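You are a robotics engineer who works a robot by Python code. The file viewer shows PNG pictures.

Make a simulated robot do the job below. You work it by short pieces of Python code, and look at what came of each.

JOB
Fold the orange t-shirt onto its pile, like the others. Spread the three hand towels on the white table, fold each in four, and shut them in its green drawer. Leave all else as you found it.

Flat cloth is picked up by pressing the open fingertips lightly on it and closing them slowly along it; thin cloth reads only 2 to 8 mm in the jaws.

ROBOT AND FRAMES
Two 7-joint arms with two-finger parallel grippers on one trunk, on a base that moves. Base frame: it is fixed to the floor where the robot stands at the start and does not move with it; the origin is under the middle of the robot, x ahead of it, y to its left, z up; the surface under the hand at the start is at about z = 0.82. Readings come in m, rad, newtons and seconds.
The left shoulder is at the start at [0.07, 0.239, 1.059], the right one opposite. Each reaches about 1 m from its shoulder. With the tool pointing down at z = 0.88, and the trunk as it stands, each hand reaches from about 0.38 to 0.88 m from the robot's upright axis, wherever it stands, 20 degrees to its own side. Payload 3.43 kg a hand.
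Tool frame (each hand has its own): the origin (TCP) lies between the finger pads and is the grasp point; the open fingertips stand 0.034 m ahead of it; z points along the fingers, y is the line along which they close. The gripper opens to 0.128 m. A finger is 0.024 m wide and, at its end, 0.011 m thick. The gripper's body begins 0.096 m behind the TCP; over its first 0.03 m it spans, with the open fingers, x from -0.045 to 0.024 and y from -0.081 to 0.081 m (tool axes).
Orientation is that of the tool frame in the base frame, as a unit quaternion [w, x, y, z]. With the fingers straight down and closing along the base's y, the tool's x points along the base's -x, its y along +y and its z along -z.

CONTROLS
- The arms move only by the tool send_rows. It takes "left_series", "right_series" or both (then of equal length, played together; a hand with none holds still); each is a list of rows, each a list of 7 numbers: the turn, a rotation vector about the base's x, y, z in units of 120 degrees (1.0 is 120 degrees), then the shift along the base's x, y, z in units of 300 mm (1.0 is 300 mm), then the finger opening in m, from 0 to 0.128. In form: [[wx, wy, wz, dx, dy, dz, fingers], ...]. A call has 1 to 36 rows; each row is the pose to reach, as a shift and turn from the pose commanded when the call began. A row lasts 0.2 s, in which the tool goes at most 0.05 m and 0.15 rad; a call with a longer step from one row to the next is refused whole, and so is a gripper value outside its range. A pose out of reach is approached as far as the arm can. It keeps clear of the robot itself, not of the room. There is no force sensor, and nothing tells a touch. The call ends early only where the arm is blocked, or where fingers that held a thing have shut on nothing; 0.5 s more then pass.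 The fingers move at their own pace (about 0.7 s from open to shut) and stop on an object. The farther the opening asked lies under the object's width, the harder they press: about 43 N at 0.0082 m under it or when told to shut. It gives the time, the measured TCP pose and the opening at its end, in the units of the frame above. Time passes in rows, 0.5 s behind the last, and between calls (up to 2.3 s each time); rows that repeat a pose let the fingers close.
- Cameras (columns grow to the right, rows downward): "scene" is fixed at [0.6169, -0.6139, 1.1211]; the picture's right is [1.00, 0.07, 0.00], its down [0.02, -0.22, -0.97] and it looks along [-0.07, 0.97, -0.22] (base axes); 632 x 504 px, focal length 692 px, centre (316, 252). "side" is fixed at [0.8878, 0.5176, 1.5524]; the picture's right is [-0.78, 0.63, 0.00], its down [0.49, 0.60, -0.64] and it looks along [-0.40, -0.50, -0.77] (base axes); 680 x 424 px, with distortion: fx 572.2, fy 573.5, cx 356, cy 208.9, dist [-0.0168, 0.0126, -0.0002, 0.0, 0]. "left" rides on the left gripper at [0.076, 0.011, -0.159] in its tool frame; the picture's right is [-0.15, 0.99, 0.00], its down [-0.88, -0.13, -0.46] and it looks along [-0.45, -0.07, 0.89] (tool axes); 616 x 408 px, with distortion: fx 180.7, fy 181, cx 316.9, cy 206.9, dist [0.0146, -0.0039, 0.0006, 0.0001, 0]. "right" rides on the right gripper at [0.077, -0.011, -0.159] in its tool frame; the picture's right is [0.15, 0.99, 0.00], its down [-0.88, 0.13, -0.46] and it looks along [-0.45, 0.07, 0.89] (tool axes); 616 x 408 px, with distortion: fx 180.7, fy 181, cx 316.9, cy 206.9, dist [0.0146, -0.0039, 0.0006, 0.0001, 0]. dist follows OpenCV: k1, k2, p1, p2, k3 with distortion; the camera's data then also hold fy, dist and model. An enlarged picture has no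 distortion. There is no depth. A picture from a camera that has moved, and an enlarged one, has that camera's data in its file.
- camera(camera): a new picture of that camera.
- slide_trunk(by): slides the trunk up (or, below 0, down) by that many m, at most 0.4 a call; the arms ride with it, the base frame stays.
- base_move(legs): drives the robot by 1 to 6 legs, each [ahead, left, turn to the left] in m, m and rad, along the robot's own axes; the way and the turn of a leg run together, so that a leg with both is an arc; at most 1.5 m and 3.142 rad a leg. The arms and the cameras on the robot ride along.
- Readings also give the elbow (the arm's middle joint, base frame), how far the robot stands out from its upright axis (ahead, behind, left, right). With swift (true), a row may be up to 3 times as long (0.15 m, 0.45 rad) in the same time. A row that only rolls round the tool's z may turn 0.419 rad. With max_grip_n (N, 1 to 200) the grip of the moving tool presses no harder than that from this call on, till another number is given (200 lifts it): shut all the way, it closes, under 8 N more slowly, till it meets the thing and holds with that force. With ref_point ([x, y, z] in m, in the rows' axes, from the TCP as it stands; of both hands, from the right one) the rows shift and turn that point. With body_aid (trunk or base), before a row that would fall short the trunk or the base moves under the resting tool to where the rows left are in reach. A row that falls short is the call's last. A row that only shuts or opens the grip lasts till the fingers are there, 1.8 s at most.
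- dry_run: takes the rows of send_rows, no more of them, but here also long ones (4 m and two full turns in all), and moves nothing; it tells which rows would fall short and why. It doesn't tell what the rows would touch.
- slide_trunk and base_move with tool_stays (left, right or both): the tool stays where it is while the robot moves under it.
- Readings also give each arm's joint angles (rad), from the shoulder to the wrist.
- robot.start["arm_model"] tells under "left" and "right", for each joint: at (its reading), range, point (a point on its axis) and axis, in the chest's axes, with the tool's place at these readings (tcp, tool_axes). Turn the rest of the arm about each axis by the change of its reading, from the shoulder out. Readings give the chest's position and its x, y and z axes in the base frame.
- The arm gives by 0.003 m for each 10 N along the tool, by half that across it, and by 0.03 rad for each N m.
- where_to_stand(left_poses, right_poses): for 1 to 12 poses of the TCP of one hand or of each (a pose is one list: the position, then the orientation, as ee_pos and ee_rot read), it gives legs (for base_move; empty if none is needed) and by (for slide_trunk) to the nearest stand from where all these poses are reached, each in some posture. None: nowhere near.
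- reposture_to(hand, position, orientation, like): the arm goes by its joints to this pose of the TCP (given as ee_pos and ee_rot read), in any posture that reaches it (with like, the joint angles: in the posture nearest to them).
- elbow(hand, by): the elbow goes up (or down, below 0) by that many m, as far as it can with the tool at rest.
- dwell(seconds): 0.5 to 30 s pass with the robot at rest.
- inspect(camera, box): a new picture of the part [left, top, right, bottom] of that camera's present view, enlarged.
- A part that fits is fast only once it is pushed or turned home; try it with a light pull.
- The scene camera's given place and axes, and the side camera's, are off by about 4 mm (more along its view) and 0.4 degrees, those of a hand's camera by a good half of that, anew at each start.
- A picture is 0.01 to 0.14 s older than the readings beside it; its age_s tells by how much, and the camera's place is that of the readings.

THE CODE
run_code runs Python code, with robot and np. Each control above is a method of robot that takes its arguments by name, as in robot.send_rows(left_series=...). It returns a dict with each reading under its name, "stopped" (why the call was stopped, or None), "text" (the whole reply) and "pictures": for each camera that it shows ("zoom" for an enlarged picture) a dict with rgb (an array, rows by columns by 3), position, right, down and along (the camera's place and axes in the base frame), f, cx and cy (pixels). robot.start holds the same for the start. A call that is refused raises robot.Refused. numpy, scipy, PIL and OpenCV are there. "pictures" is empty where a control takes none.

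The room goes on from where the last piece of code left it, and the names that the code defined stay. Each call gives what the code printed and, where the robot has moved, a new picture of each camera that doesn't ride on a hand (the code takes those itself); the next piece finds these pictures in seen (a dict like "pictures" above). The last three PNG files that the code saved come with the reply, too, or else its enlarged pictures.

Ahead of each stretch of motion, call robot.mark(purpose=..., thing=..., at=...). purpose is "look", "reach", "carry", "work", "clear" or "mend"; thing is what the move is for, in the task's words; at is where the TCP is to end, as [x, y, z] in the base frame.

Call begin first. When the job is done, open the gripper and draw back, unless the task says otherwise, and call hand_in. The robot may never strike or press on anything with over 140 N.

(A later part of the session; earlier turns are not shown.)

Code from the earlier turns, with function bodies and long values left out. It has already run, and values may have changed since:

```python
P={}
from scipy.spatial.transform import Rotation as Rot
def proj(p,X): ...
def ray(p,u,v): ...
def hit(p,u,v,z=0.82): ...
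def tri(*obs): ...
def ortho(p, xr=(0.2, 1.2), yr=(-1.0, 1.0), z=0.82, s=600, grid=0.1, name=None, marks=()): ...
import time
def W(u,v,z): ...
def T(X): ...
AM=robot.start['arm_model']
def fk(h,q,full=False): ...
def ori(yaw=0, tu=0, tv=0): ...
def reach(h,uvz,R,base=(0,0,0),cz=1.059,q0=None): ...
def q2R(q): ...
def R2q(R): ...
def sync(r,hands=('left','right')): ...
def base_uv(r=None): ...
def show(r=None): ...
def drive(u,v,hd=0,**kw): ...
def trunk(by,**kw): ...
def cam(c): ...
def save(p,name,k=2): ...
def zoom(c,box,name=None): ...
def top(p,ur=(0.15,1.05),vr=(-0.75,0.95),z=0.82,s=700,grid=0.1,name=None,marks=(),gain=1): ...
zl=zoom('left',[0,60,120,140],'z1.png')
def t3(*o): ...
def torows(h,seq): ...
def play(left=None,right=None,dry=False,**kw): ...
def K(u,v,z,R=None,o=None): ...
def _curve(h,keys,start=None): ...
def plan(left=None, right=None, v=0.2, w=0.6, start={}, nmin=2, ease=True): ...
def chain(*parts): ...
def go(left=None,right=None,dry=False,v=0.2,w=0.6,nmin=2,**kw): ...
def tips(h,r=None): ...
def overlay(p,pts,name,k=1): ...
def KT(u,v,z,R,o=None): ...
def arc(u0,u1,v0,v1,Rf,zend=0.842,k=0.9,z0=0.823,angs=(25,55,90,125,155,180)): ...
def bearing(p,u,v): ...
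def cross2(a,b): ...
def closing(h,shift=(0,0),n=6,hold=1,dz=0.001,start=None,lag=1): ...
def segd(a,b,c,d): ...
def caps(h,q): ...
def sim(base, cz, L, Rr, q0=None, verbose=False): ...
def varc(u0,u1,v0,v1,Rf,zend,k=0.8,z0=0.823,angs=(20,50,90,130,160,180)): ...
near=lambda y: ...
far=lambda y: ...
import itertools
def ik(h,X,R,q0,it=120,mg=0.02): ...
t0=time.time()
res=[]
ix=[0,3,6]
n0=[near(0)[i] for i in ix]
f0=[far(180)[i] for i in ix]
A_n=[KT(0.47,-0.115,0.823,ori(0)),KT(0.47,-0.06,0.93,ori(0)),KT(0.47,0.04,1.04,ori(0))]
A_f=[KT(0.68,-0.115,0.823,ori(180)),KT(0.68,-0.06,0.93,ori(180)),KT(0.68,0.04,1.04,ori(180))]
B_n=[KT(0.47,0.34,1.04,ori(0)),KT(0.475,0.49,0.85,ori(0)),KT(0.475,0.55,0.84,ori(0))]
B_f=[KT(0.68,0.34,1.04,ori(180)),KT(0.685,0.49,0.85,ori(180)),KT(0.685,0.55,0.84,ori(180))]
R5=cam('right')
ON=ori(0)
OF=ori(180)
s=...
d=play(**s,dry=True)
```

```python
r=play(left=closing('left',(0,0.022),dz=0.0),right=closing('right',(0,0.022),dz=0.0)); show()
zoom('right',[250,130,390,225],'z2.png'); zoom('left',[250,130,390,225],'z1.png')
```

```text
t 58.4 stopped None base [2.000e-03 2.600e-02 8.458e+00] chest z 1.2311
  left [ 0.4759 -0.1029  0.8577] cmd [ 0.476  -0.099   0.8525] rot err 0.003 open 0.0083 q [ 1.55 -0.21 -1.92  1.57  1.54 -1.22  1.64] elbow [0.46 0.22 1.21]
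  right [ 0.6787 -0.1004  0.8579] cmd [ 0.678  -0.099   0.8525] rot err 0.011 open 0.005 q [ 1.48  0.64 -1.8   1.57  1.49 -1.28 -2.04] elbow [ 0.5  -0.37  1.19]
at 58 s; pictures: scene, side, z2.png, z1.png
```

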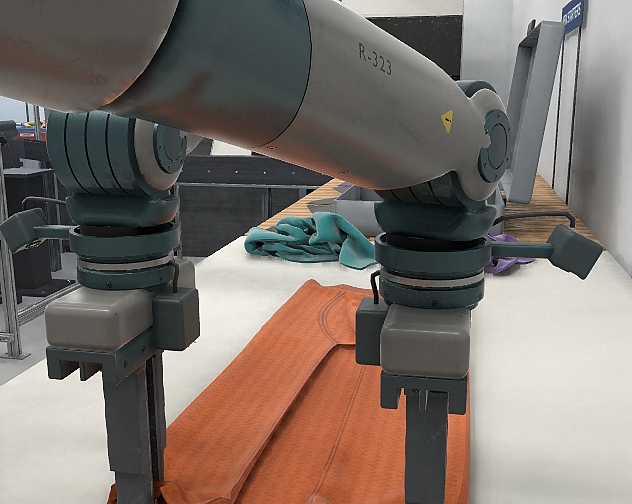

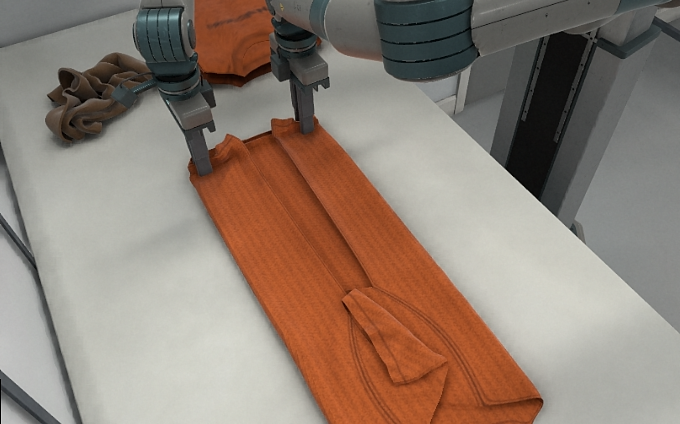

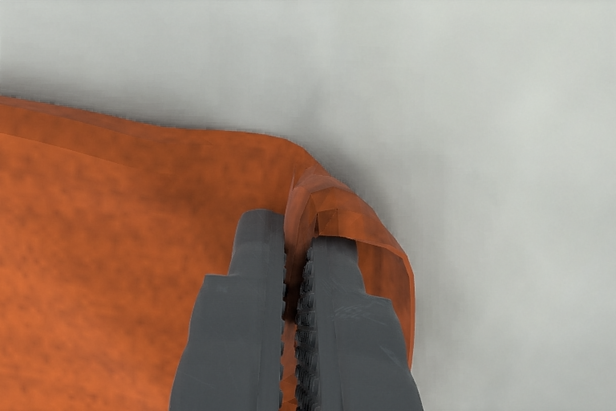

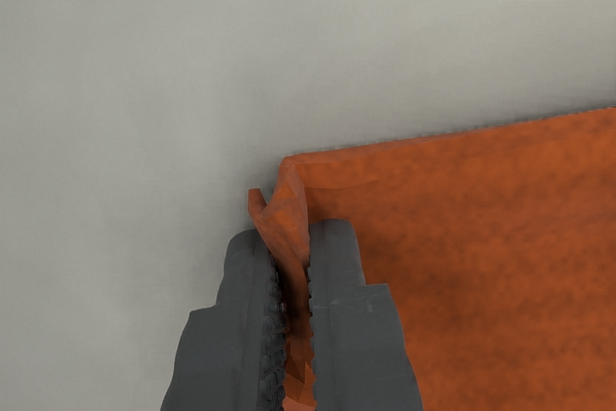

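```python
robot.mark(purpose='work',thing='orange t-shirt',at=W(0.478,0.478,0.88).tolist())
pts=[(-0.085,0.88),(-0.04,0.965),(0.045,1.045)]
r=go(left=[KT(0.476,v,z,ON) for v,z in pts],right=[KT(0.678,v,z,OF) for v,z in pts],v=0.16); show()
zoom('side',[150,20,450,260],'z1.png')
```

```text
t 60.9 stopped None base [2.000e-03 2.600e-02 8.458e+00] chest z 1.2306
  left [0.4756 0.0447 1.0798] cmd [0.476 0.045 1.079] rot err 0.004 open 0.0082 q [ 1.88  0.18 -1.68  1.92  1.84 -1.42  1.56] elbow [0.43 0.38 1.36]
  right [0.6782 0.0448 1.0796] cmd [0.678 0.045 1.079] rot err 0.006 open 0.005 q [ 1.76  0.37 -1.65  1.44  1.75 -1.58 -1.92] elbow [ 0.53 -0.26  1.31]
at 61 s; pictures: scene, side, z1.png
```

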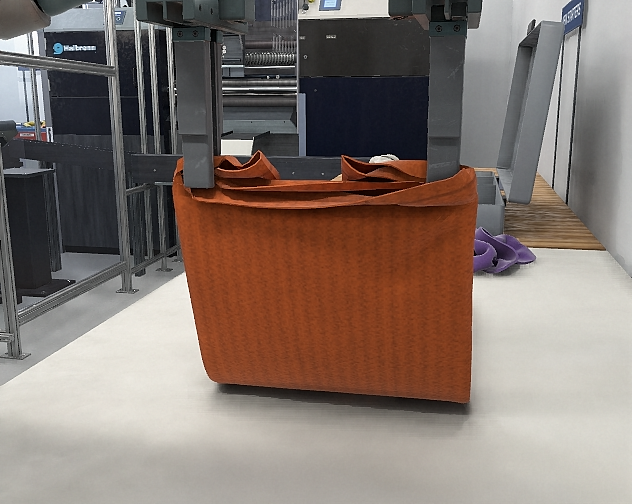

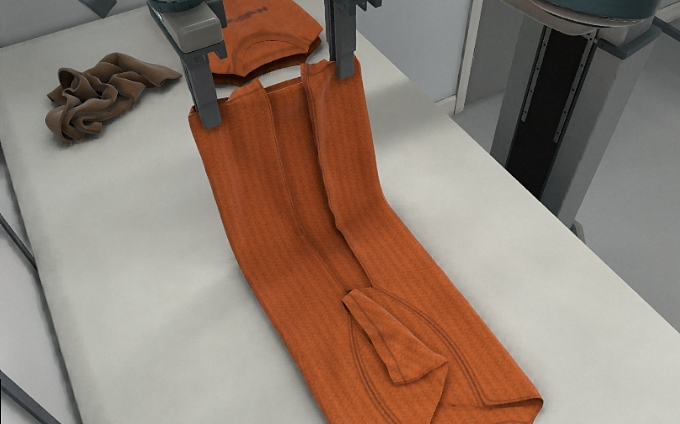

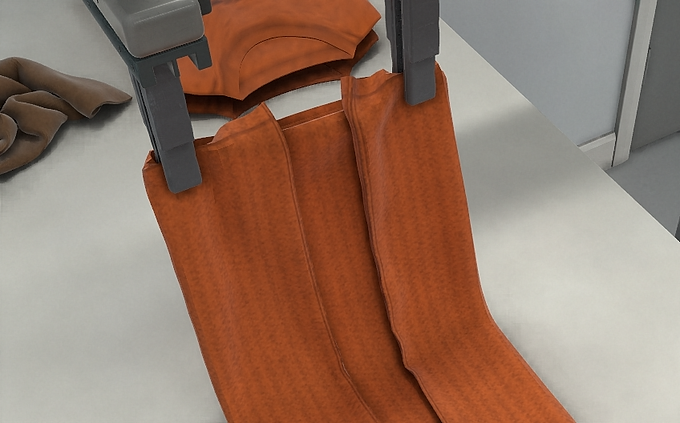

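```python
r=drive(0.002,0.316,8.458); show()
save(cam('left'),'l.png',1.5); save(cam('right'),'r.png',1.5)
top(P['right'],name='o1.png',vr=(0.1,0.75),ur=(0.3,0.85),s=1200,z=0.829)
```

```text
t 63.7 stopped None base [8.000e-03 3.120e-01 8.458e+00] chest z 1.2306
  left [0.4774 0.3345 1.0793] cmd [0.4774 0.3345 1.0793] rot err 0.000 open 0.0082 q [ 1.88  0.18 -1.68  1.92  1.84 -1.42  1.56] elbow [0.44 0.67 1.36]
  right [0.6788 0.335  1.0788] cmd [0.6788 0.335  1.0788] rot err 0.000 open 0.005 q [ 1.76  0.36 -1.65  1.44  1.75 -1.58 -1.92] elbow [0.53 0.03 1.31]
at 64 s; pictures: scene, side, l.png, r.png, o1.png
```

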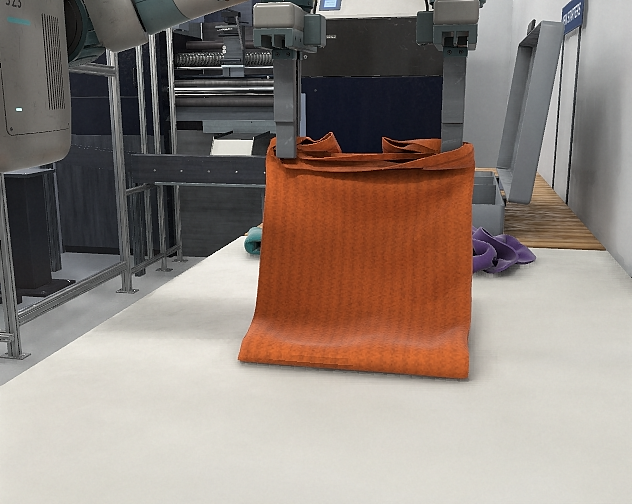

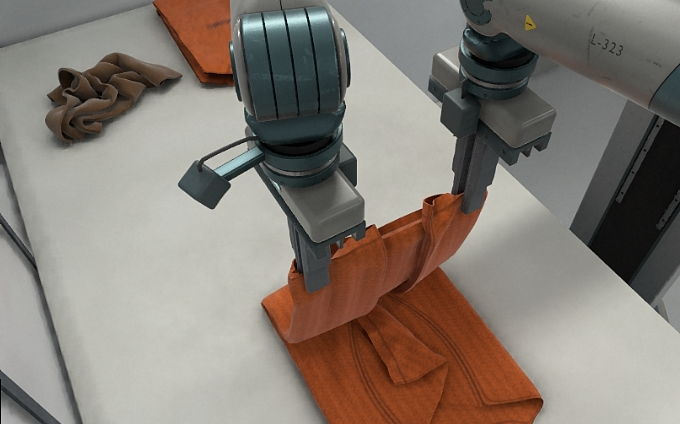

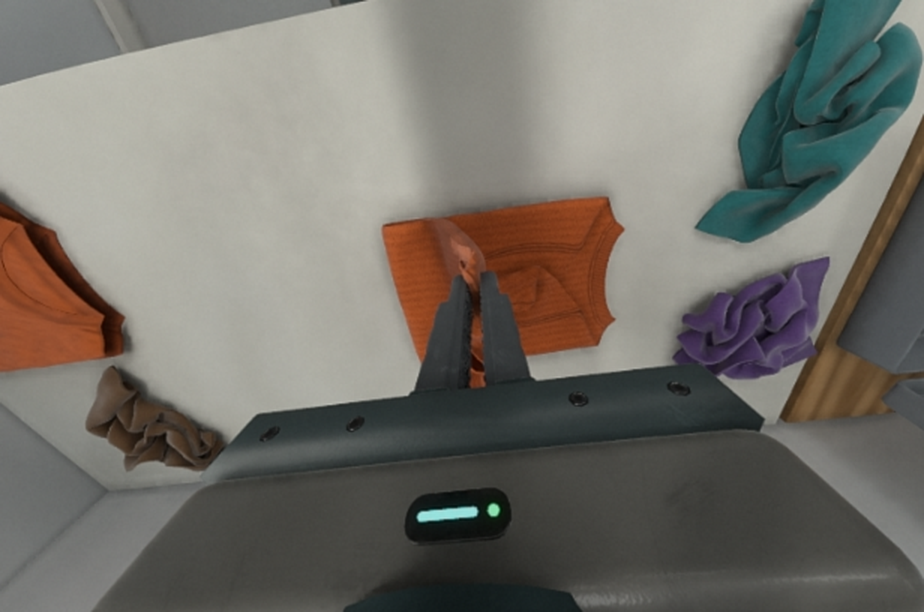

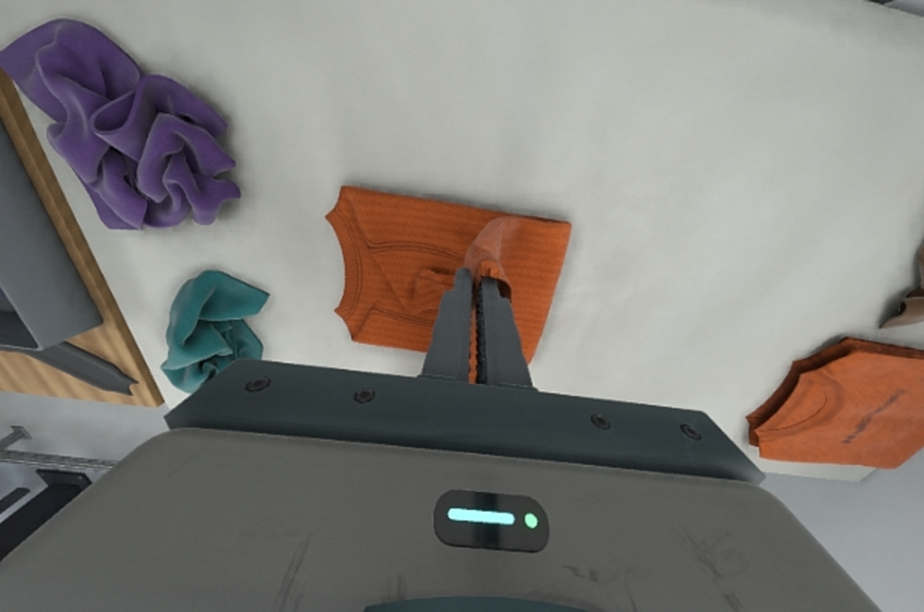

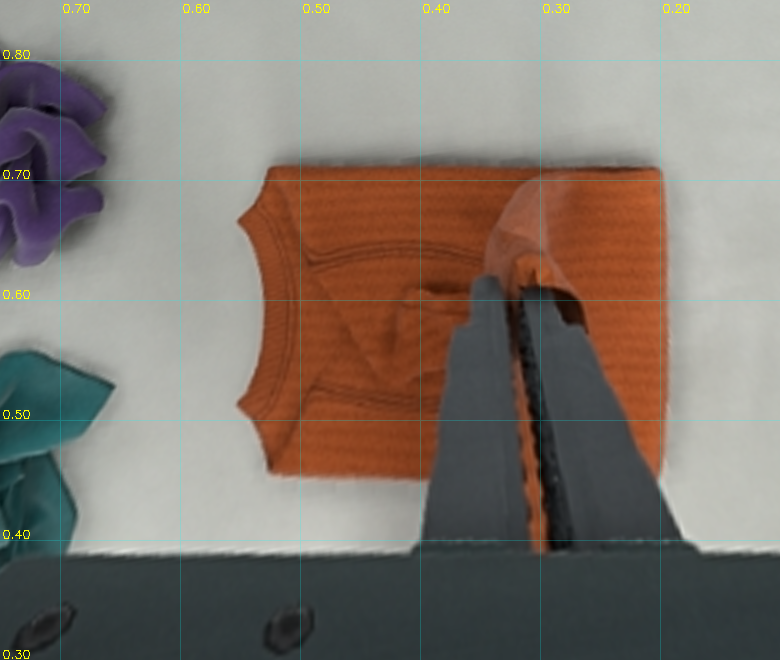

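```python
pts=[(0.41,0.96),(0.462,0.885),(0.474,0.846)]
kl=[KT(0.481,v,z,ON) for v,z in pts]; kr=[KT(0.682,v,z,OF) for v,z in pts]
d=go(left=kl,right=kr,dry=True)
if 'every row' in d['text']:
    r=go(left=kl,right=kr,v=0.15); show()
zoom('right',[220,120,420,255],'z2.png'); zoom('left',[220,120,420,255],'z1.png'); zoom('scene',[220,240,500,400],'z3.png')
```

```text
every row is in reach
t 66.7 stopped None base [8.000e-03 3.120e-01 8.458e+00] chest z 1.232
  left [0.4807 0.4739 0.8805] cmd [0.481 0.474 0.88 ] rot err 0.005 open 0.0083 q [ 1.6   0.46 -1.95  2.05  1.42 -1.24  1.46] elbow [0.41 0.78 1.23]
  right [0.6821 0.474  0.88  ] cmd [0.682 0.474 0.88 ] rot err 0.002 open 0.005 q [ 1.48  0.02 -1.76  1.07  1.58 -1.36 -1.94] elbow [0.53 0.18 1.19]
at 68 s; pictures: scene, side, z2.png, z1.png, z3.png
```

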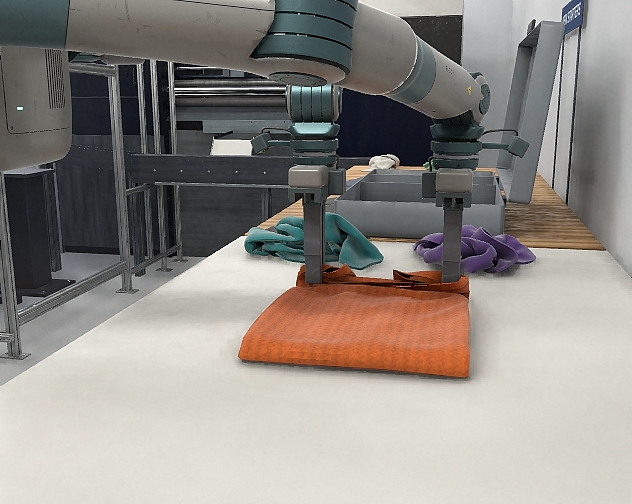

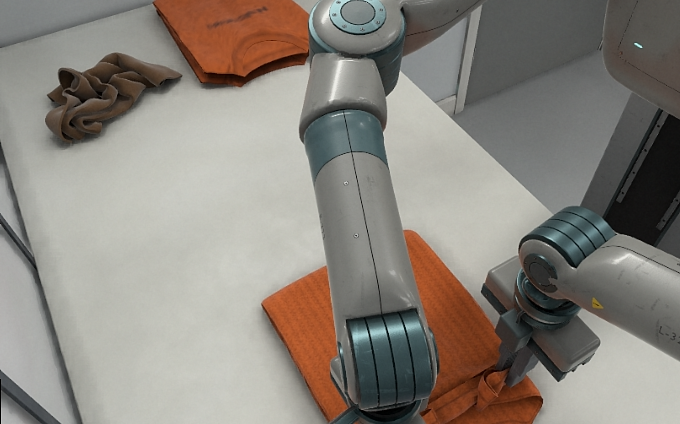

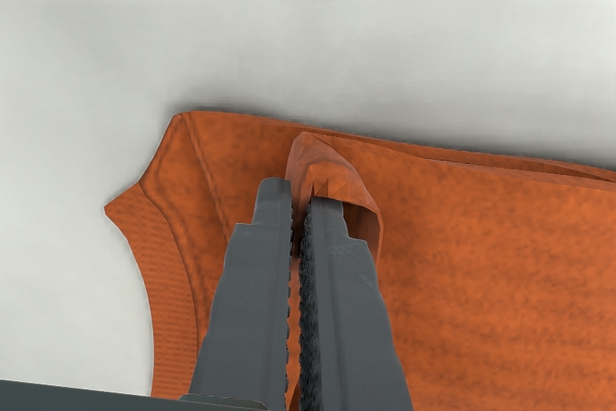

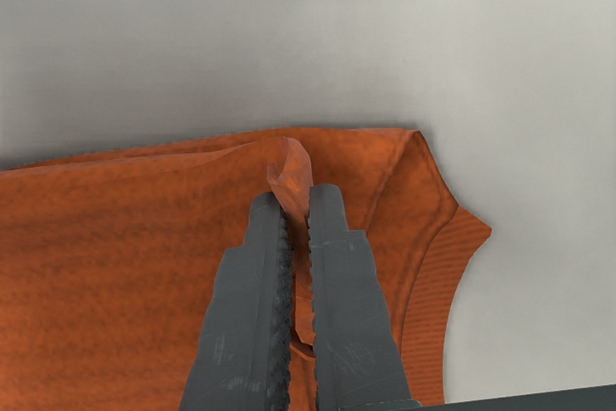

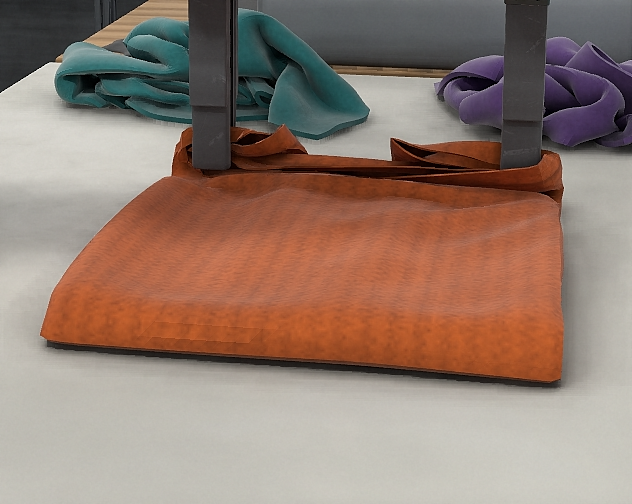

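```python
pts=[(0.476,0.844,0.05),(0.495,0.8405,0.05),(0.555,0.838,0.05),(0.545,0.875,0.06),(0.52,0.885,0.07)]
kl=[KT(0.481,v,z,ON,o) for v,z,o in pts]; kr=[KT(0.683,v,z,OF,o) for v,z,o in pts]
s=chain(dict(left=kl[:1],right=kr[:1],nmin=3,ease=False),dict(left=kl[1:],right=kr[1:],v=0.1))
d=play(**s,dry=True)
if 'every row' in d['text']:
    r=play(**s); show()
zoom('right',[220,120,420,255],'z2.png'); zoom('left',[220,120,420,255],'z1.png'); zoom('scene',[220,240,500,400],'z3.png')
```

```text
every row is in reach
t 75.6 stopped None base [8.000e-03 3.120e-01 8.458e+00] chest z 1.2302
  left [0.4807 0.5204 0.9187] cmd [0.481 0.52  0.919] rot err 0.003 open 0.0701 q [ 1.68  0.58 -1.93  2.1   1.5  -1.26  1.37] elbow [0.38 0.83 1.26]
  right [0.6823 0.519  0.9187] cmd [0.683 0.52  0.919] rot err 0.007 open 0.0699 q [ 1.52 -0.09 -1.72  0.93  1.61 -1.43 -1.97] elbow [0.52 0.22 1.21]
at 76 s; pictures: scene, side, z2.png, z1.png, z3.png
```

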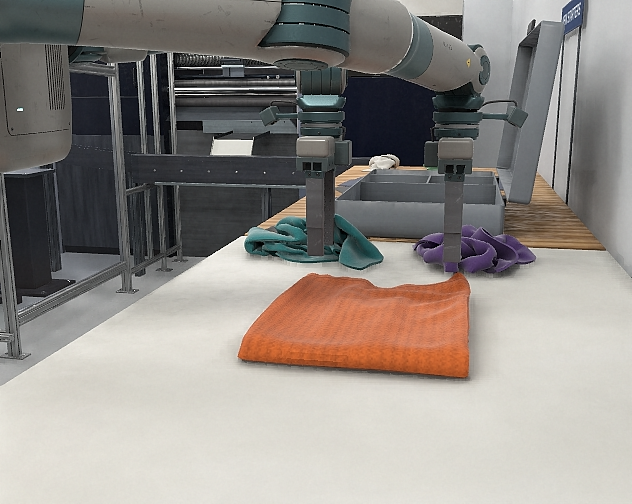

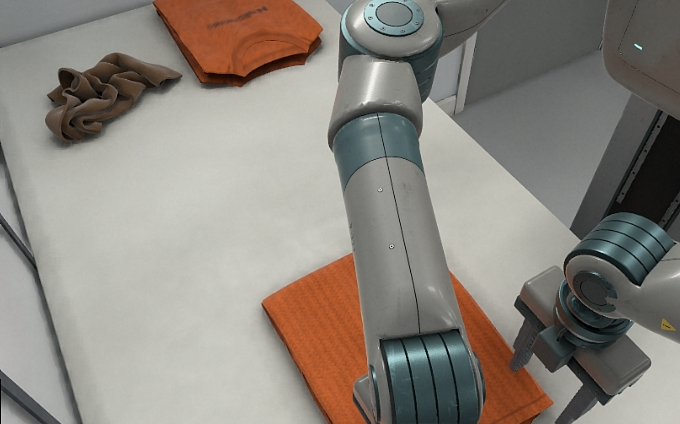

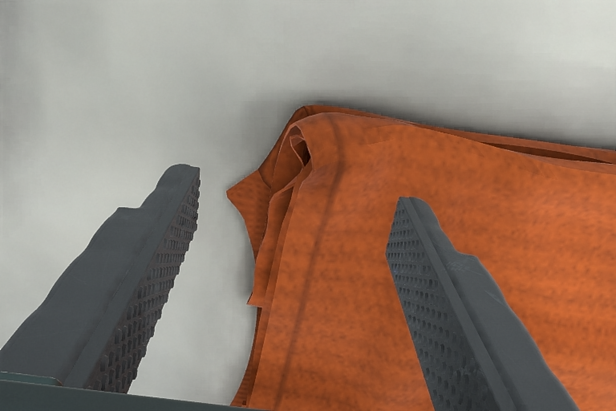

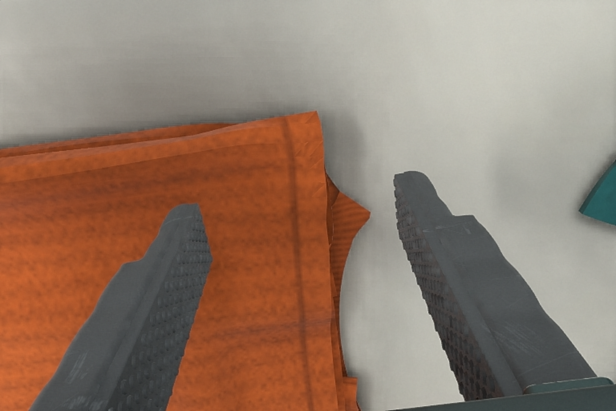

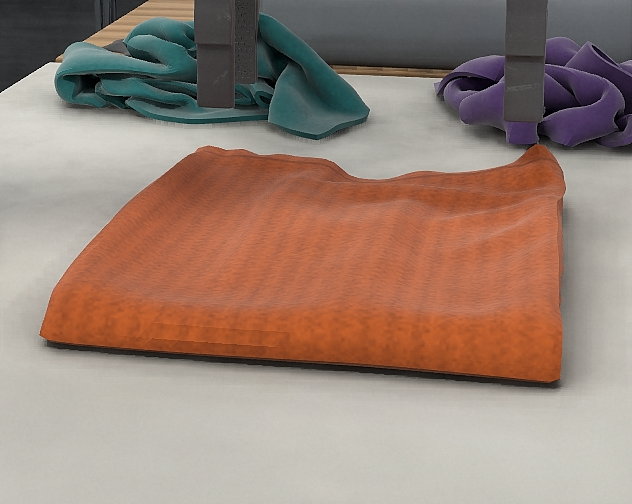

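```python
ZT=0.821
def edge_pinch(u,v,d,yaw,o0,stack,oend,n=7,press=0.004,zt=None):
    # (u,v): where the inner finger stands; d: unit vector (table axes) from it to the outer finger
    d=np.array(d,float); d/=np.linalg.norm(d); zt=ZT if zt is None else zt
    def pose(o,lift=0):
        th=np.arcsin(min(stack/(o+0.011),np.sin(np.radians(13))))
        R=ori(yaw,-np.degrees(th)*d[0],-np.degrees(th)*d[1])
        a=W(d[0]*np.cos(th),d[1]*np.cos(th),-np.sin(th))
        return W(u,v,zt+(o+0.011)*np.sin(th)-press+lift)+a*o/2-R[:,2]*0.034,R
    rows=[]
    for i in range(1,n+2):
        oa=o0+(oend-o0)*min(1,i/n); oc=o0+(oend-o0)*(i-1)/n
        p,R=pose(oa); rows.append((p,R,oc if i<n+1 else 0.0))
    p,R,_=rows[-1]; rows[-1]=(p+W(0,0,0.0006),R,0.0); rows.append((p+W(0,0,0.0015),R,0.0))
    return (*pose(o0,0.025),o0),(*pose(o0),o0),rows
aL,bL,cL=edge_pinch(0.479,0.482,(0,1),0,0.066,0.007,0.014); aR,bR,cR=edge_pinch(0.688,0.482,(0,1),180,0.066,0.007,0.014)
robot.mark(purpose='reach',thing='orange t-shirt',at=bL[0].tolist())
s=chain(dict(left=[aL],right=[aR],v=0.15),dict(left=[bL],right=[bR],v=0.06))
r=play(**s); show()
zoom('right',[230,120,400,235],'z2.png'); zoom('left',[230,120,400,235],'z1.png')
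```

```text
t 77.5 stopped None base [8.000e-03 3.120e-01 8.458e+00] chest z 1.23
  left [0.4784 0.5179 0.8583] cmd [0.479  0.518  0.8549] rot err 0.012 open 0.067 q [ 1.56  0.62 -1.96  2.06  1.38 -1.13  1.33] elbow [0.37 0.84 1.22]
  right [0.6873 0.5176 0.8585] cmd [0.688  0.518  0.8549] rot err 0.009 open 0.067 q [ 1.43 -0.2  -1.76  0.71  1.55 -1.44 -2.06] elbow [0.5  0.27 1.17]
at 78 s; pictures: scene, side, z2.png, z1.png
```

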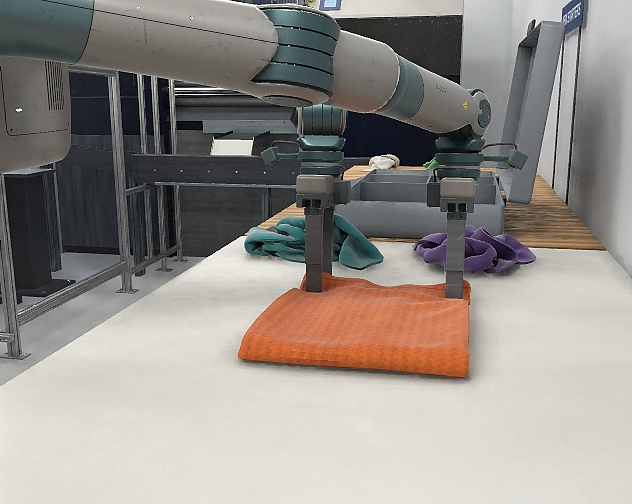

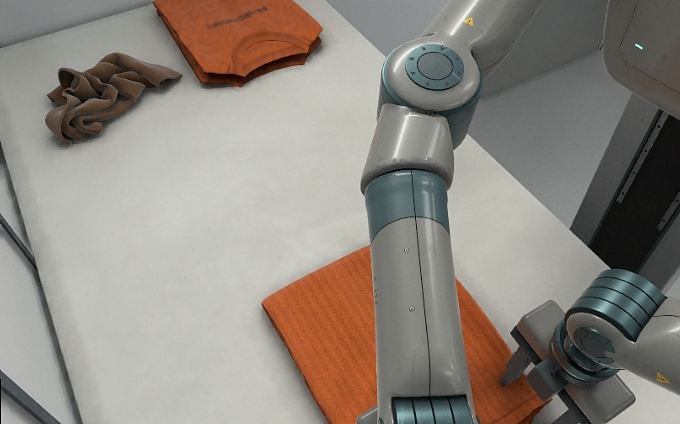

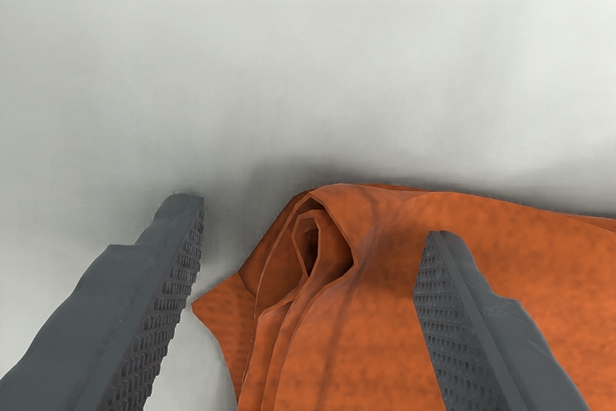

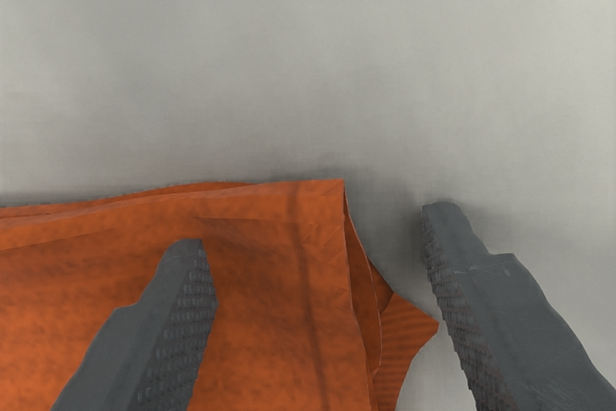

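```python
r=play(left=cL,right=cR); show()
zoom('right',[230,120,400,235],'z2.png'); zoom('left',[230,120,400,235],'z1.png'); zoom('scene',[260,240,500,340],'z3.png')
```

```text
t 84.8 stopped None base [8.000e-03 3.120e-01 8.458e+00] chest z 1.2312
  left [0.4796 0.4972 0.8596] cmd [0.479  0.4965 0.8557] rot err 0.009 open 0.0083 q [ 1.52  0.65 -1.92  2.05  1.41 -1.03  1.28] elbow [0.36 0.85 1.2 ]
  right [0.6873 0.4973 0.8608] cmd [0.688  0.4965 0.8557] rot err 0.004 open 0.0086 q [ 1.44 -0.25 -1.83  0.63  1.56 -1.52 -2.09] elbow [0.49 0.28 1.17]
at 85 s; pictures: scene, side, z2.png, z1.png, z3.png
```

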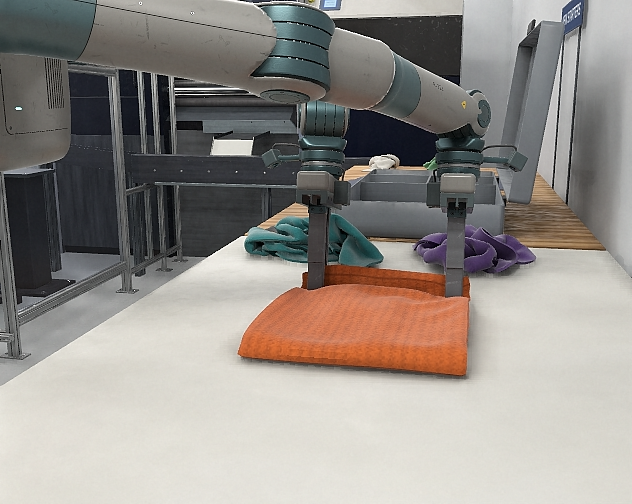

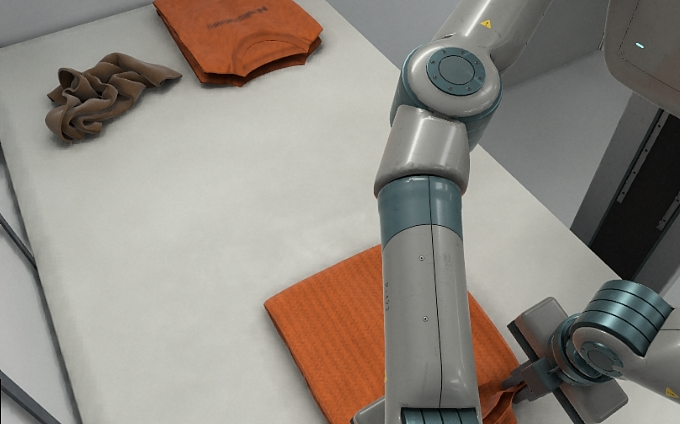

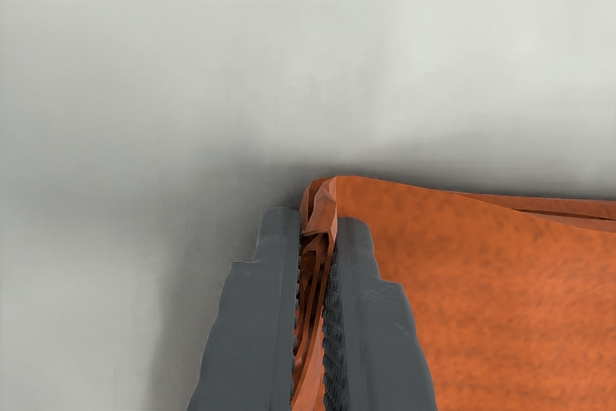

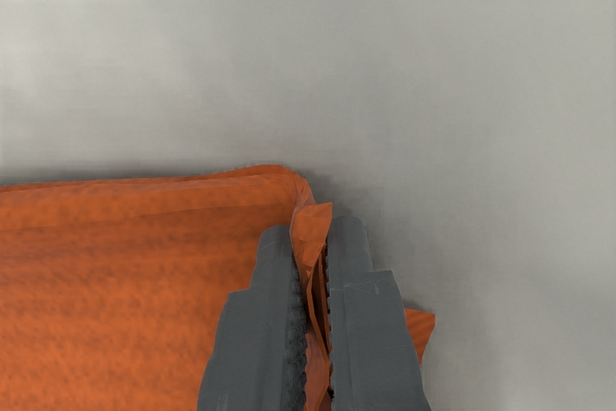

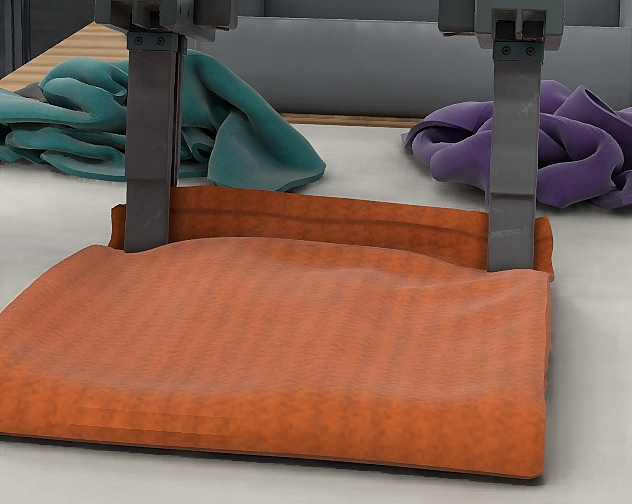

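```python
def lay(u,yaw): return [KT(u,-0.52,1.19,ori(yaw,0,-20)),KT(u,-0.615,1.15,ori(yaw,0,-30)),KT(u,-0.48,1.0,ori(yaw,0,-30)),KT(u,-0.35,0.875,ori(yaw,0,-25)),KT(u,-0.27,0.875,ori(yaw,0,-5))]
q0={'left':[1.8,0.4,-1.8,1.5,1.7,-1.5,-1.4],'right':[1.8,0.4,-1.7,1.5,1.7,-1.5,1.0]}
res=[]
for u,v,hd,cz in itertools.product((-0.2,-0.15,-0.1),(-0.2,-0.12,-0.05,0.02),(-25,-35,-45,-55),(1.23,1.33)):
    w=sim((u,v,hd),cz,lay(0.548,-180),lay(0.339,0),q0)[0]; res.append(((u,v,hd,cz),w))
ok=[x for x in res if x[1]['err']<0.002]
for x in sorted(ok,key=lambda x:-x[1]['vmin'])[:14]: print(x)
print(len(ok))
print(t3((P['right'],748/1.5,418/1.5),(P['left'],104/1.5,322/1.5)))
zr=P['right']
for zz in (0.845,0.855): print([T(hit(zr,a/1.5,b/1.5,zz))[:2] for a,b in [(853,347),(765,459),(905,468),(800,373),(751,427)]])
print('table end',T(hit(P['left'],108/1.5,490/1.5,0.821)),T(hit(P['left'],0,400/1.5,0.821)),T(hit(zr,870/1.5,478/1.5,0.821)))
```

```text
((-0.2, -0.05, -45, 1.33), {'err': 0.001, 'gap': 0.041, 'chest': 0.25, 'vmin': -0.633, 'umax': 0.668, 'q4lo': 0.174, 'q4hi': 1.312, 'q6': 1.645, 'q7': 2.286})
((-0.15, -0.05, -45, 1.23), {'err': 0.0, 'gap': 0.078, 'chest': 0.265, 'vmin': -0.633, 'umax': 0.668, 'q4lo': 0.622, 'q4hi': 1.6, 'q6': 1.761, 'q7': 1.944})
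((-0.15, -0.05, -45, 1.33), {'err': 0.0, 'gap': 0.084, 'chest': 0.269, 'vmin': -0.633, 'umax': 0.668, 'q4lo': 0.762, 'q4hi': 1.497, 'q6': 1.649, 'q7': 1.892})
((-0.15, 0.02, -55, 1.23), {'err': 0.0, 'gap': 0.073, 'chest': 0.263, 'vmin': -0.633, 'umax': 0.668, 'q4lo': 0.443, 'q4hi': 1.589, 'q6': 1.712, 'q7': 2.001})
((-0.15, 0.02, -55, 1.33), {'err': 0.0, 'gap': 0.082, 'chest': 0.25, 'vmin': -0.633, 'umax': 0.668, 'q4lo': 0.638, 'q4hi': 1.484, 'q6': 1.6, 'q7': 1.919})
((-0.1, -0.05, -55, 1.23), {'err': 0.0, 'gap': 0.098, 'chest': 0.217, 'vmin': -0.633, 'umax': 0.668, 'q4lo': 1.163, 'q4hi': 1.888, 'q6': 1.738, 'q7': 1.585})
((-0.1, -0.05, -55, 1.33), {'err': 0.0, 'gap': 0.099, 'chest': 0.233, 'vmin': -0.633, 'umax': 0.668, 'q4lo': 1.246, 'q4hi': 1.79, 'q6': 1.629, 'q7': 1.545})
((-0.1, 0.02, -45, 1.33), {'err': 0.0, 'gap': 0.079, 'chest': 0.285, 'vmin': -0.633, 'umax': 0.668, 'q4lo': 0.47, 'q4hi': 1.574, 'q6': 1.633, 'q7': 1.95})
((-0.1, 0.02, -55, 1.23), {'err': 0.0, 'gap': 0.092, 'chest': 0.261, 'vmin': -0.633, 'umax': 0.668, 'q4lo': 0.794, 'q4hi': 1.741, 'q6': 1.715, 'q7': 1.744})
((-0.1, 0.02, -55, 1.33), {'err': 0.0, 'gap': 0.095, 'chest': 0.268, 'vmin': -0.633, 'umax': 0.668, 'q4lo': 0.907, 'q4hi': 1.638, 'q6': 1.604, 'q7': 1.694})
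((-0.1, -0.05, -45, 1.23), {'err': 0.0, 'gap': 0.093, 'chest': 0.224, 'vmin': -0.647, 'umax': 0.668, 'q4lo': 0.902, 'q4hi': 1.758, 'q6': 1.767, 'q7': 1.728})
((-0.1, -0.05, -45, 1.33), {'err': 0.0, 'gap': 0.095, 'chest': 0.242, 'vmin': -0.661, 'umax': 0.668, 'q4lo': 1.003, 'q4hi': 1.659, 'q6': 1.654, 'q7': 1.685})
((-0.15, -0.12, -45, 1.23), {'err': 0.0, 'gap': 0.09, 'chest': 0.233, 'vmin': -0.664, 'umax': 0.668, 'q4lo': 1.033, 'q4hi': 1.732, 'q6': 1.78, 'q7': 1.773})
((-0.15, -0.12, -45, 1.33), {'err': 0.0, 'gap': 0.093, 'chest': 0.241, 'vmin': -0.678, 'umax': 0.668, 'q4lo': 1.12, 'q4hi': 1.636, 'q6': 1.669, 'q7': 1.745})
38
(array([ 0.4923, -0.1033,  0.9533]), [0.0066, 0.0066])
[array([ 0.5839, -0.3318]), array([ 0.2897, -0.3668]), array([ 0.3088, -0.6968]), array([ 0.519 , -0.2812]), array([ 0.3772, -0.2778])]
[array([ 0.5882, -0.3146]), array([ 0.3015, -0.3487]), array([ 0.3201, -0.6703]), array([ 0.525 , -0.2653]), array([ 0.3868, -0.2619])]
table end [ 0.9781 -0.6862  0.821 ] [ 0.6694 -0.6815  0.821 ] [ 0.2351 -0.7063  0.821 ]
at 85 s; pictures: none, as the robot has not moved
```

```python
robot.mark(purpose='carry',thing='orange t-shirt',at=W(0.443,-0.35,0.9).tolist())
pts=[(0.47,0.89,-12),(0.41,0.99,-8),(0.33,1.075,-3),(0.29,1.14,0)]
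kl=[KT(0.479,v,z,ori(0,0,t)) for v,z,t in pts]; kr=[KT(0.688,v,z,ori(180,0,t)) for v,z,t in pts]
def pair(cu,cv,z,phi,half=0.1045):
    c,s_=np.cos(np.radians(phi)),np.sin(np.radians(phi))
    return KT(cu+half*c,cv+half*s_,z,ori(phi-180)),KT(cu-half*c,cv-half*s_,z,ori(phi))
pp=[pair(0.59,0.32,1.175,160),pair(0.61,0.40,1.195,120),pair(0.63,0.47,1.2,90),pair(0.64,0.52,1.2,60.5)]
kl2=[p[0] for p in pp]; kr2=[p[1] for p in pp]
w,q=sim(base_uv(),1.23,kl+kl2,kr+kr2); print(w)
# same arm posture at the pile stand
b0=base_uv(); b1=(-0.12,-0.01,-52); Rz=Rot.from_euler('z',b1[2]-b0[2],degrees=True).as_matrix()
mv=lambda k:(W(b1[0],b1[1],0)+Rz@(k[0]-W(b0[0],b0[1],0)),Rz@k[1])
print(T(mv(kl2[-1])[0]),T(mv(kr2[-1])[0]),sim(b1,1.23,[mv(kl2[-1])]+lay(0.548,-180),[mv(kr2[-1])]+lay(0.339,0),q)[0])
go(left=kl+kl2,right=kr+kr2,dry=True)
r=go(left=kl,right=kr,v=0.14); show()
zoom('side',[250,100,600,424],'z1.png')
```

```text
{'err': 0.0, 'gap': 0.066, 'chest': 0.205, 'vmin': -0.058, 'umax': 0.808, 'q4lo': 0.781, 'q4hi': 2.085, 'q6': 1.921, 'q7': 2.046}
[ 0.4767 -0.4575  1.234 ] [ 0.2677 -0.4577  1.234 ] {'err': 0.0, 'gap': 0.09, 'chest': 0.259, 'vmin': -0.633, 'umax': 0.668, 'q4lo': 0.791, 'q4hi': 1.71, 'q6': 1.921, 'q7': 1.778}
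every row is in reach
t 89.2 stopped None base [8.000e-03 3.120e-01 8.458e+00] chest z 1.2306
  left [0.4788 0.29   1.1742] cmd [0.479 0.29  1.174] rot err 0.005 open 0.0074 q [ 2.04  0.09 -1.6   1.76  2.02 -1.5   1.5 ] elbow [0.42 0.62 1.42]
  right [0.6872 0.2901 1.1739] cmd [0.688 0.29  1.174] rot err 0.006 open 0.0074 q [ 1.87  0.42 -1.58  1.38  1.82 -1.73 -2.01] elbow [0.51 0.   1.35]
at 90 s; pictures: scene, side, z1.png
```

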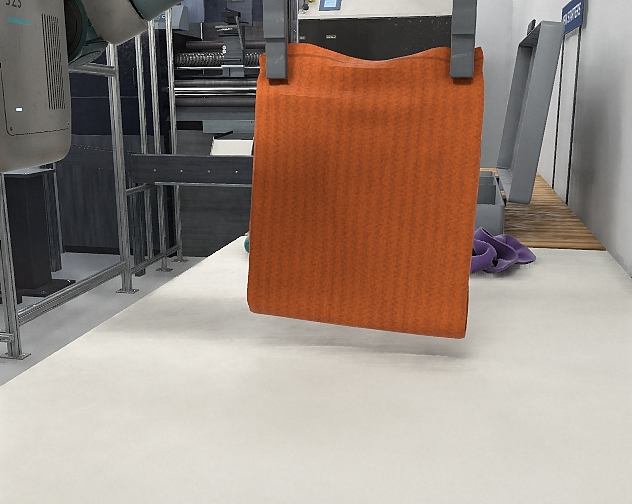

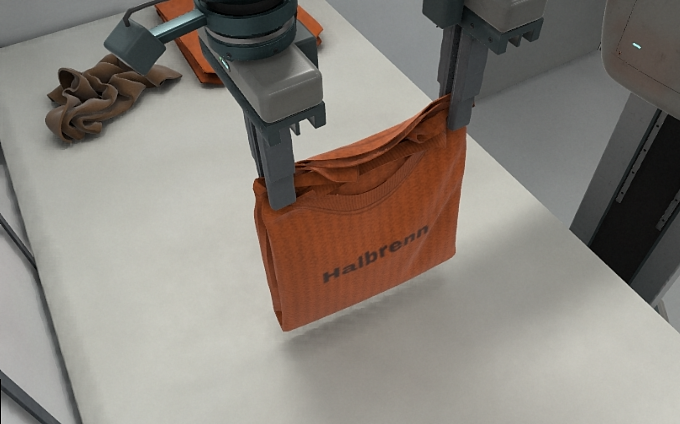

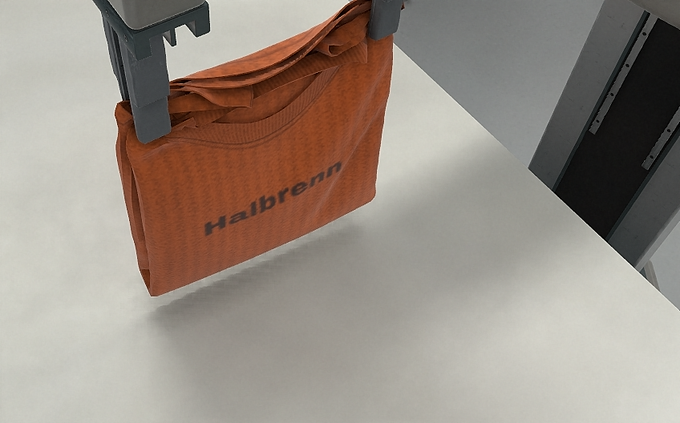

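```python
print(t3((seen['scene'],466,338),(seen['side'],284,331)),t3((seen['scene'],249,311),(seen['side'],455,256)))
r=go(left=kl2,right=kr2,v=0.18,w=0.55); show()
if not r['stopped'] and min(r['left_opening'],r['right_opening'])>0.004:
    r=drive(-0.12,-0.01,-52); show()
save(cam('left'),'l.png',1.5); save(cam('right'),'r.png',1.5)
```

```text
(array([0.703 , 0.2645, 0.8422]), [0.0051, 0.0051]) (array([0.4302, 0.2917, 0.8501]), [0.0051, 0.0051])
t 95.5 stopped None base [8.000e-03 3.120e-01 8.458e+00] chest z 1.2304
  left [0.6911 0.6106 1.2342] cmd [0.6915 0.611  1.234 ] rot err 0.005 open 0.007 q [ 1.94  0.4  -1.59  1.08  1.82 -1.84 -1.52] elbow [0.4  0.75 1.38]
  right [0.5879 0.4288 1.2345] cmd [0.5885 0.429  1.234 ] rot err 0.006 open 0.007 q [ 2.11  0.16 -1.74  1.4   2.11 -1.6   0.29] elbow [0.48 0.11 1.45]
t 99.5 stopped None base [-1.2500e-01 -7.0000e-03 -5.1989e+01] chest z 1.2304
  left [ 0.4703 -0.4587  1.2344] cmd [ 0.4703 -0.4587  1.2344] rot err 0.000 open 0.0069 q [ 1.94  0.4  -1.59  1.09  1.82 -1.84 -1.52] elbow [ 0.45 -0.13  1.38]
  right [ 0.2604 -0.4596  1.2345] cmd [ 0.2604 -0.4596  1.2345] rot err 0.000 open 0.0069 q [ 2.11  0.16 -1.74  1.4   2.11 -1.6   0.29] elbow [-0.07 -0.52  1.45]
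at 101 s; pictures: scene, side, l.png, r.png
```

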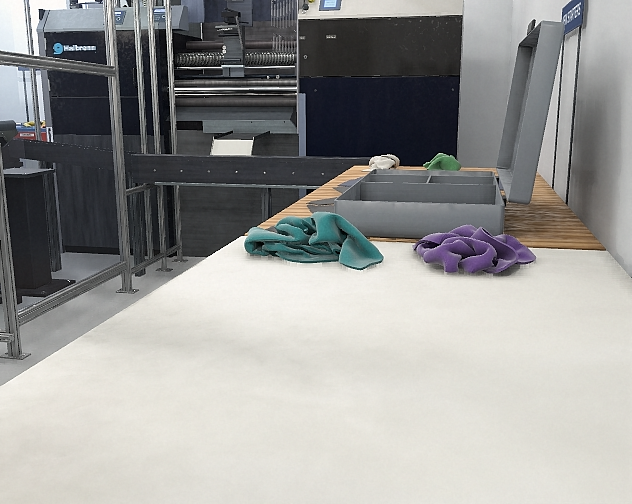

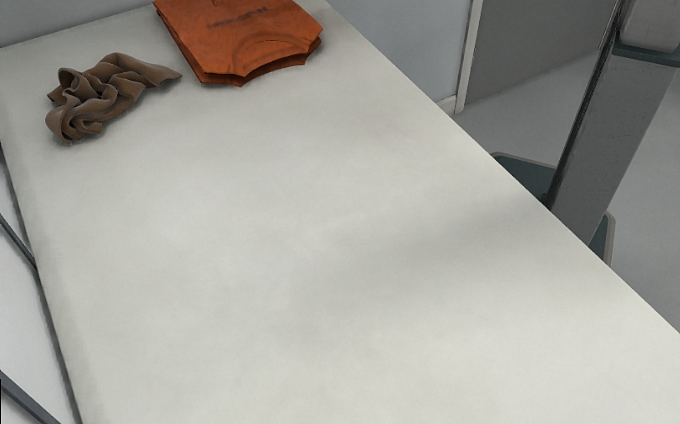

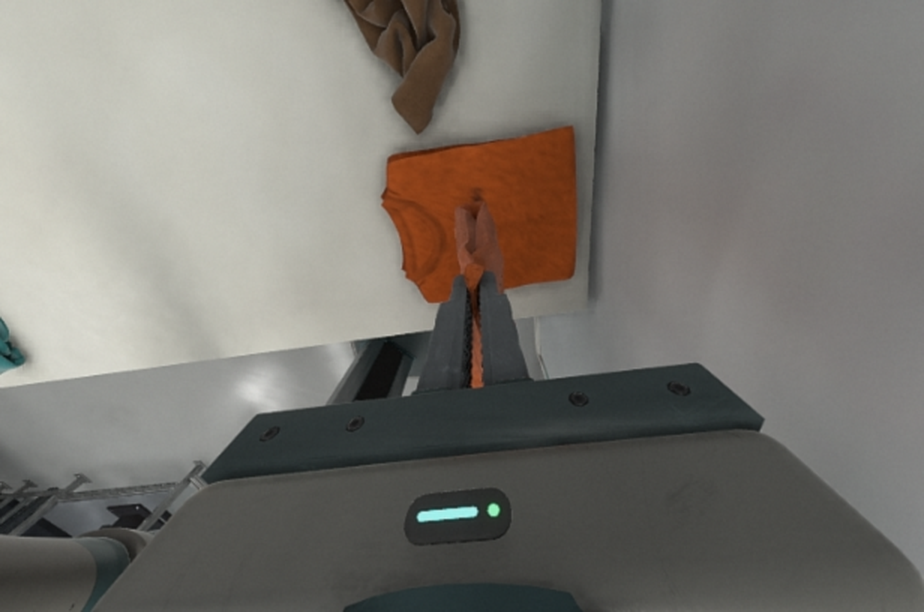

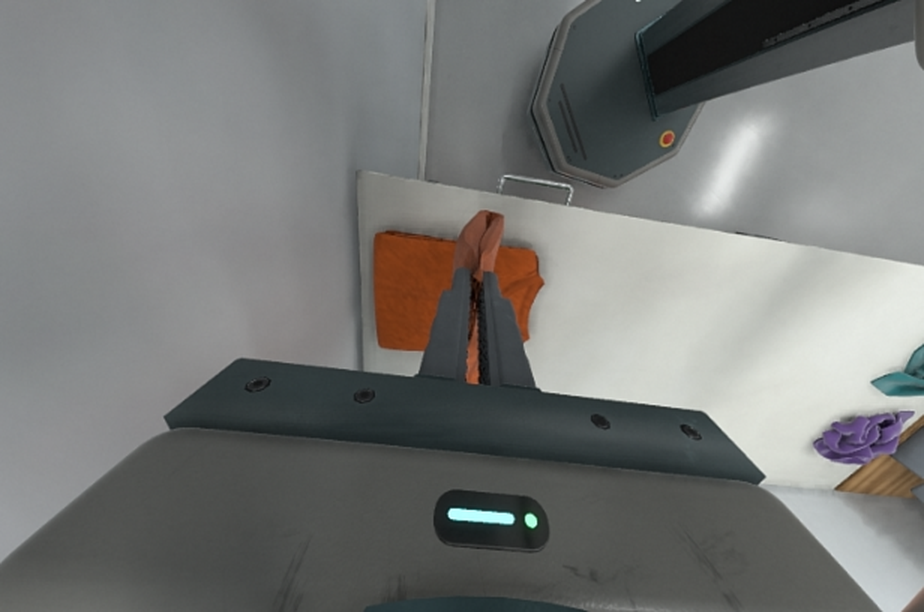

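```python
L6=P['left'];R6=P['right']
top(L6,name='o1.png',vr=(-0.8,-0.15),ur=(0.15,0.7),s=1200,z=0.85,gain=1.3); top(R6,name='o2.png',vr=(-0.8,-0.15),ur=(0.1,0.7),s=1200,z=0.85,gain=1.3)
f=lambda p,a,b:(p,a/1.5,b/1.5)
print('crease far',t3(f(L6,573,126),f(R6,380,348)),'crease near',t3(f(L6,574,279),f(R6,376,234)),'shoulder near',t3(f(L6,428,301),f(R6,535,252)),'table corner',t3(f(L6,588,310),f(R6,358,170)))
print('handle',t3((zl,228,216),f(R6,572,187)),t3((zl,5,262),f(R6,503,177)))
zoom('right',[440,120,560,190],'z1.png')
```

```text
crease far (array([ 0.587 , -0.637 ,  0.8577]), [0.0003, 0.0003]) crease near (array([ 0.3186, -0.6429,  0.8603]), [0.001, 0.001]) shoulder near (array([ 0.3087, -0.3281,  0.85  ]), [0.0007, 0.0007]) table corner (array([ 0.2152, -0.6905,  0.8156]), [0.0025, 0.0025])
handle (array([ 0.184 , -0.2501,  0.726 ]), [0.0025, 0.0025]) (array([ 0.1858, -0.4061,  0.7205]), [0.0008, 0.0008])
at 101 s; pictures: o1.png, o2.png, z1.png
```

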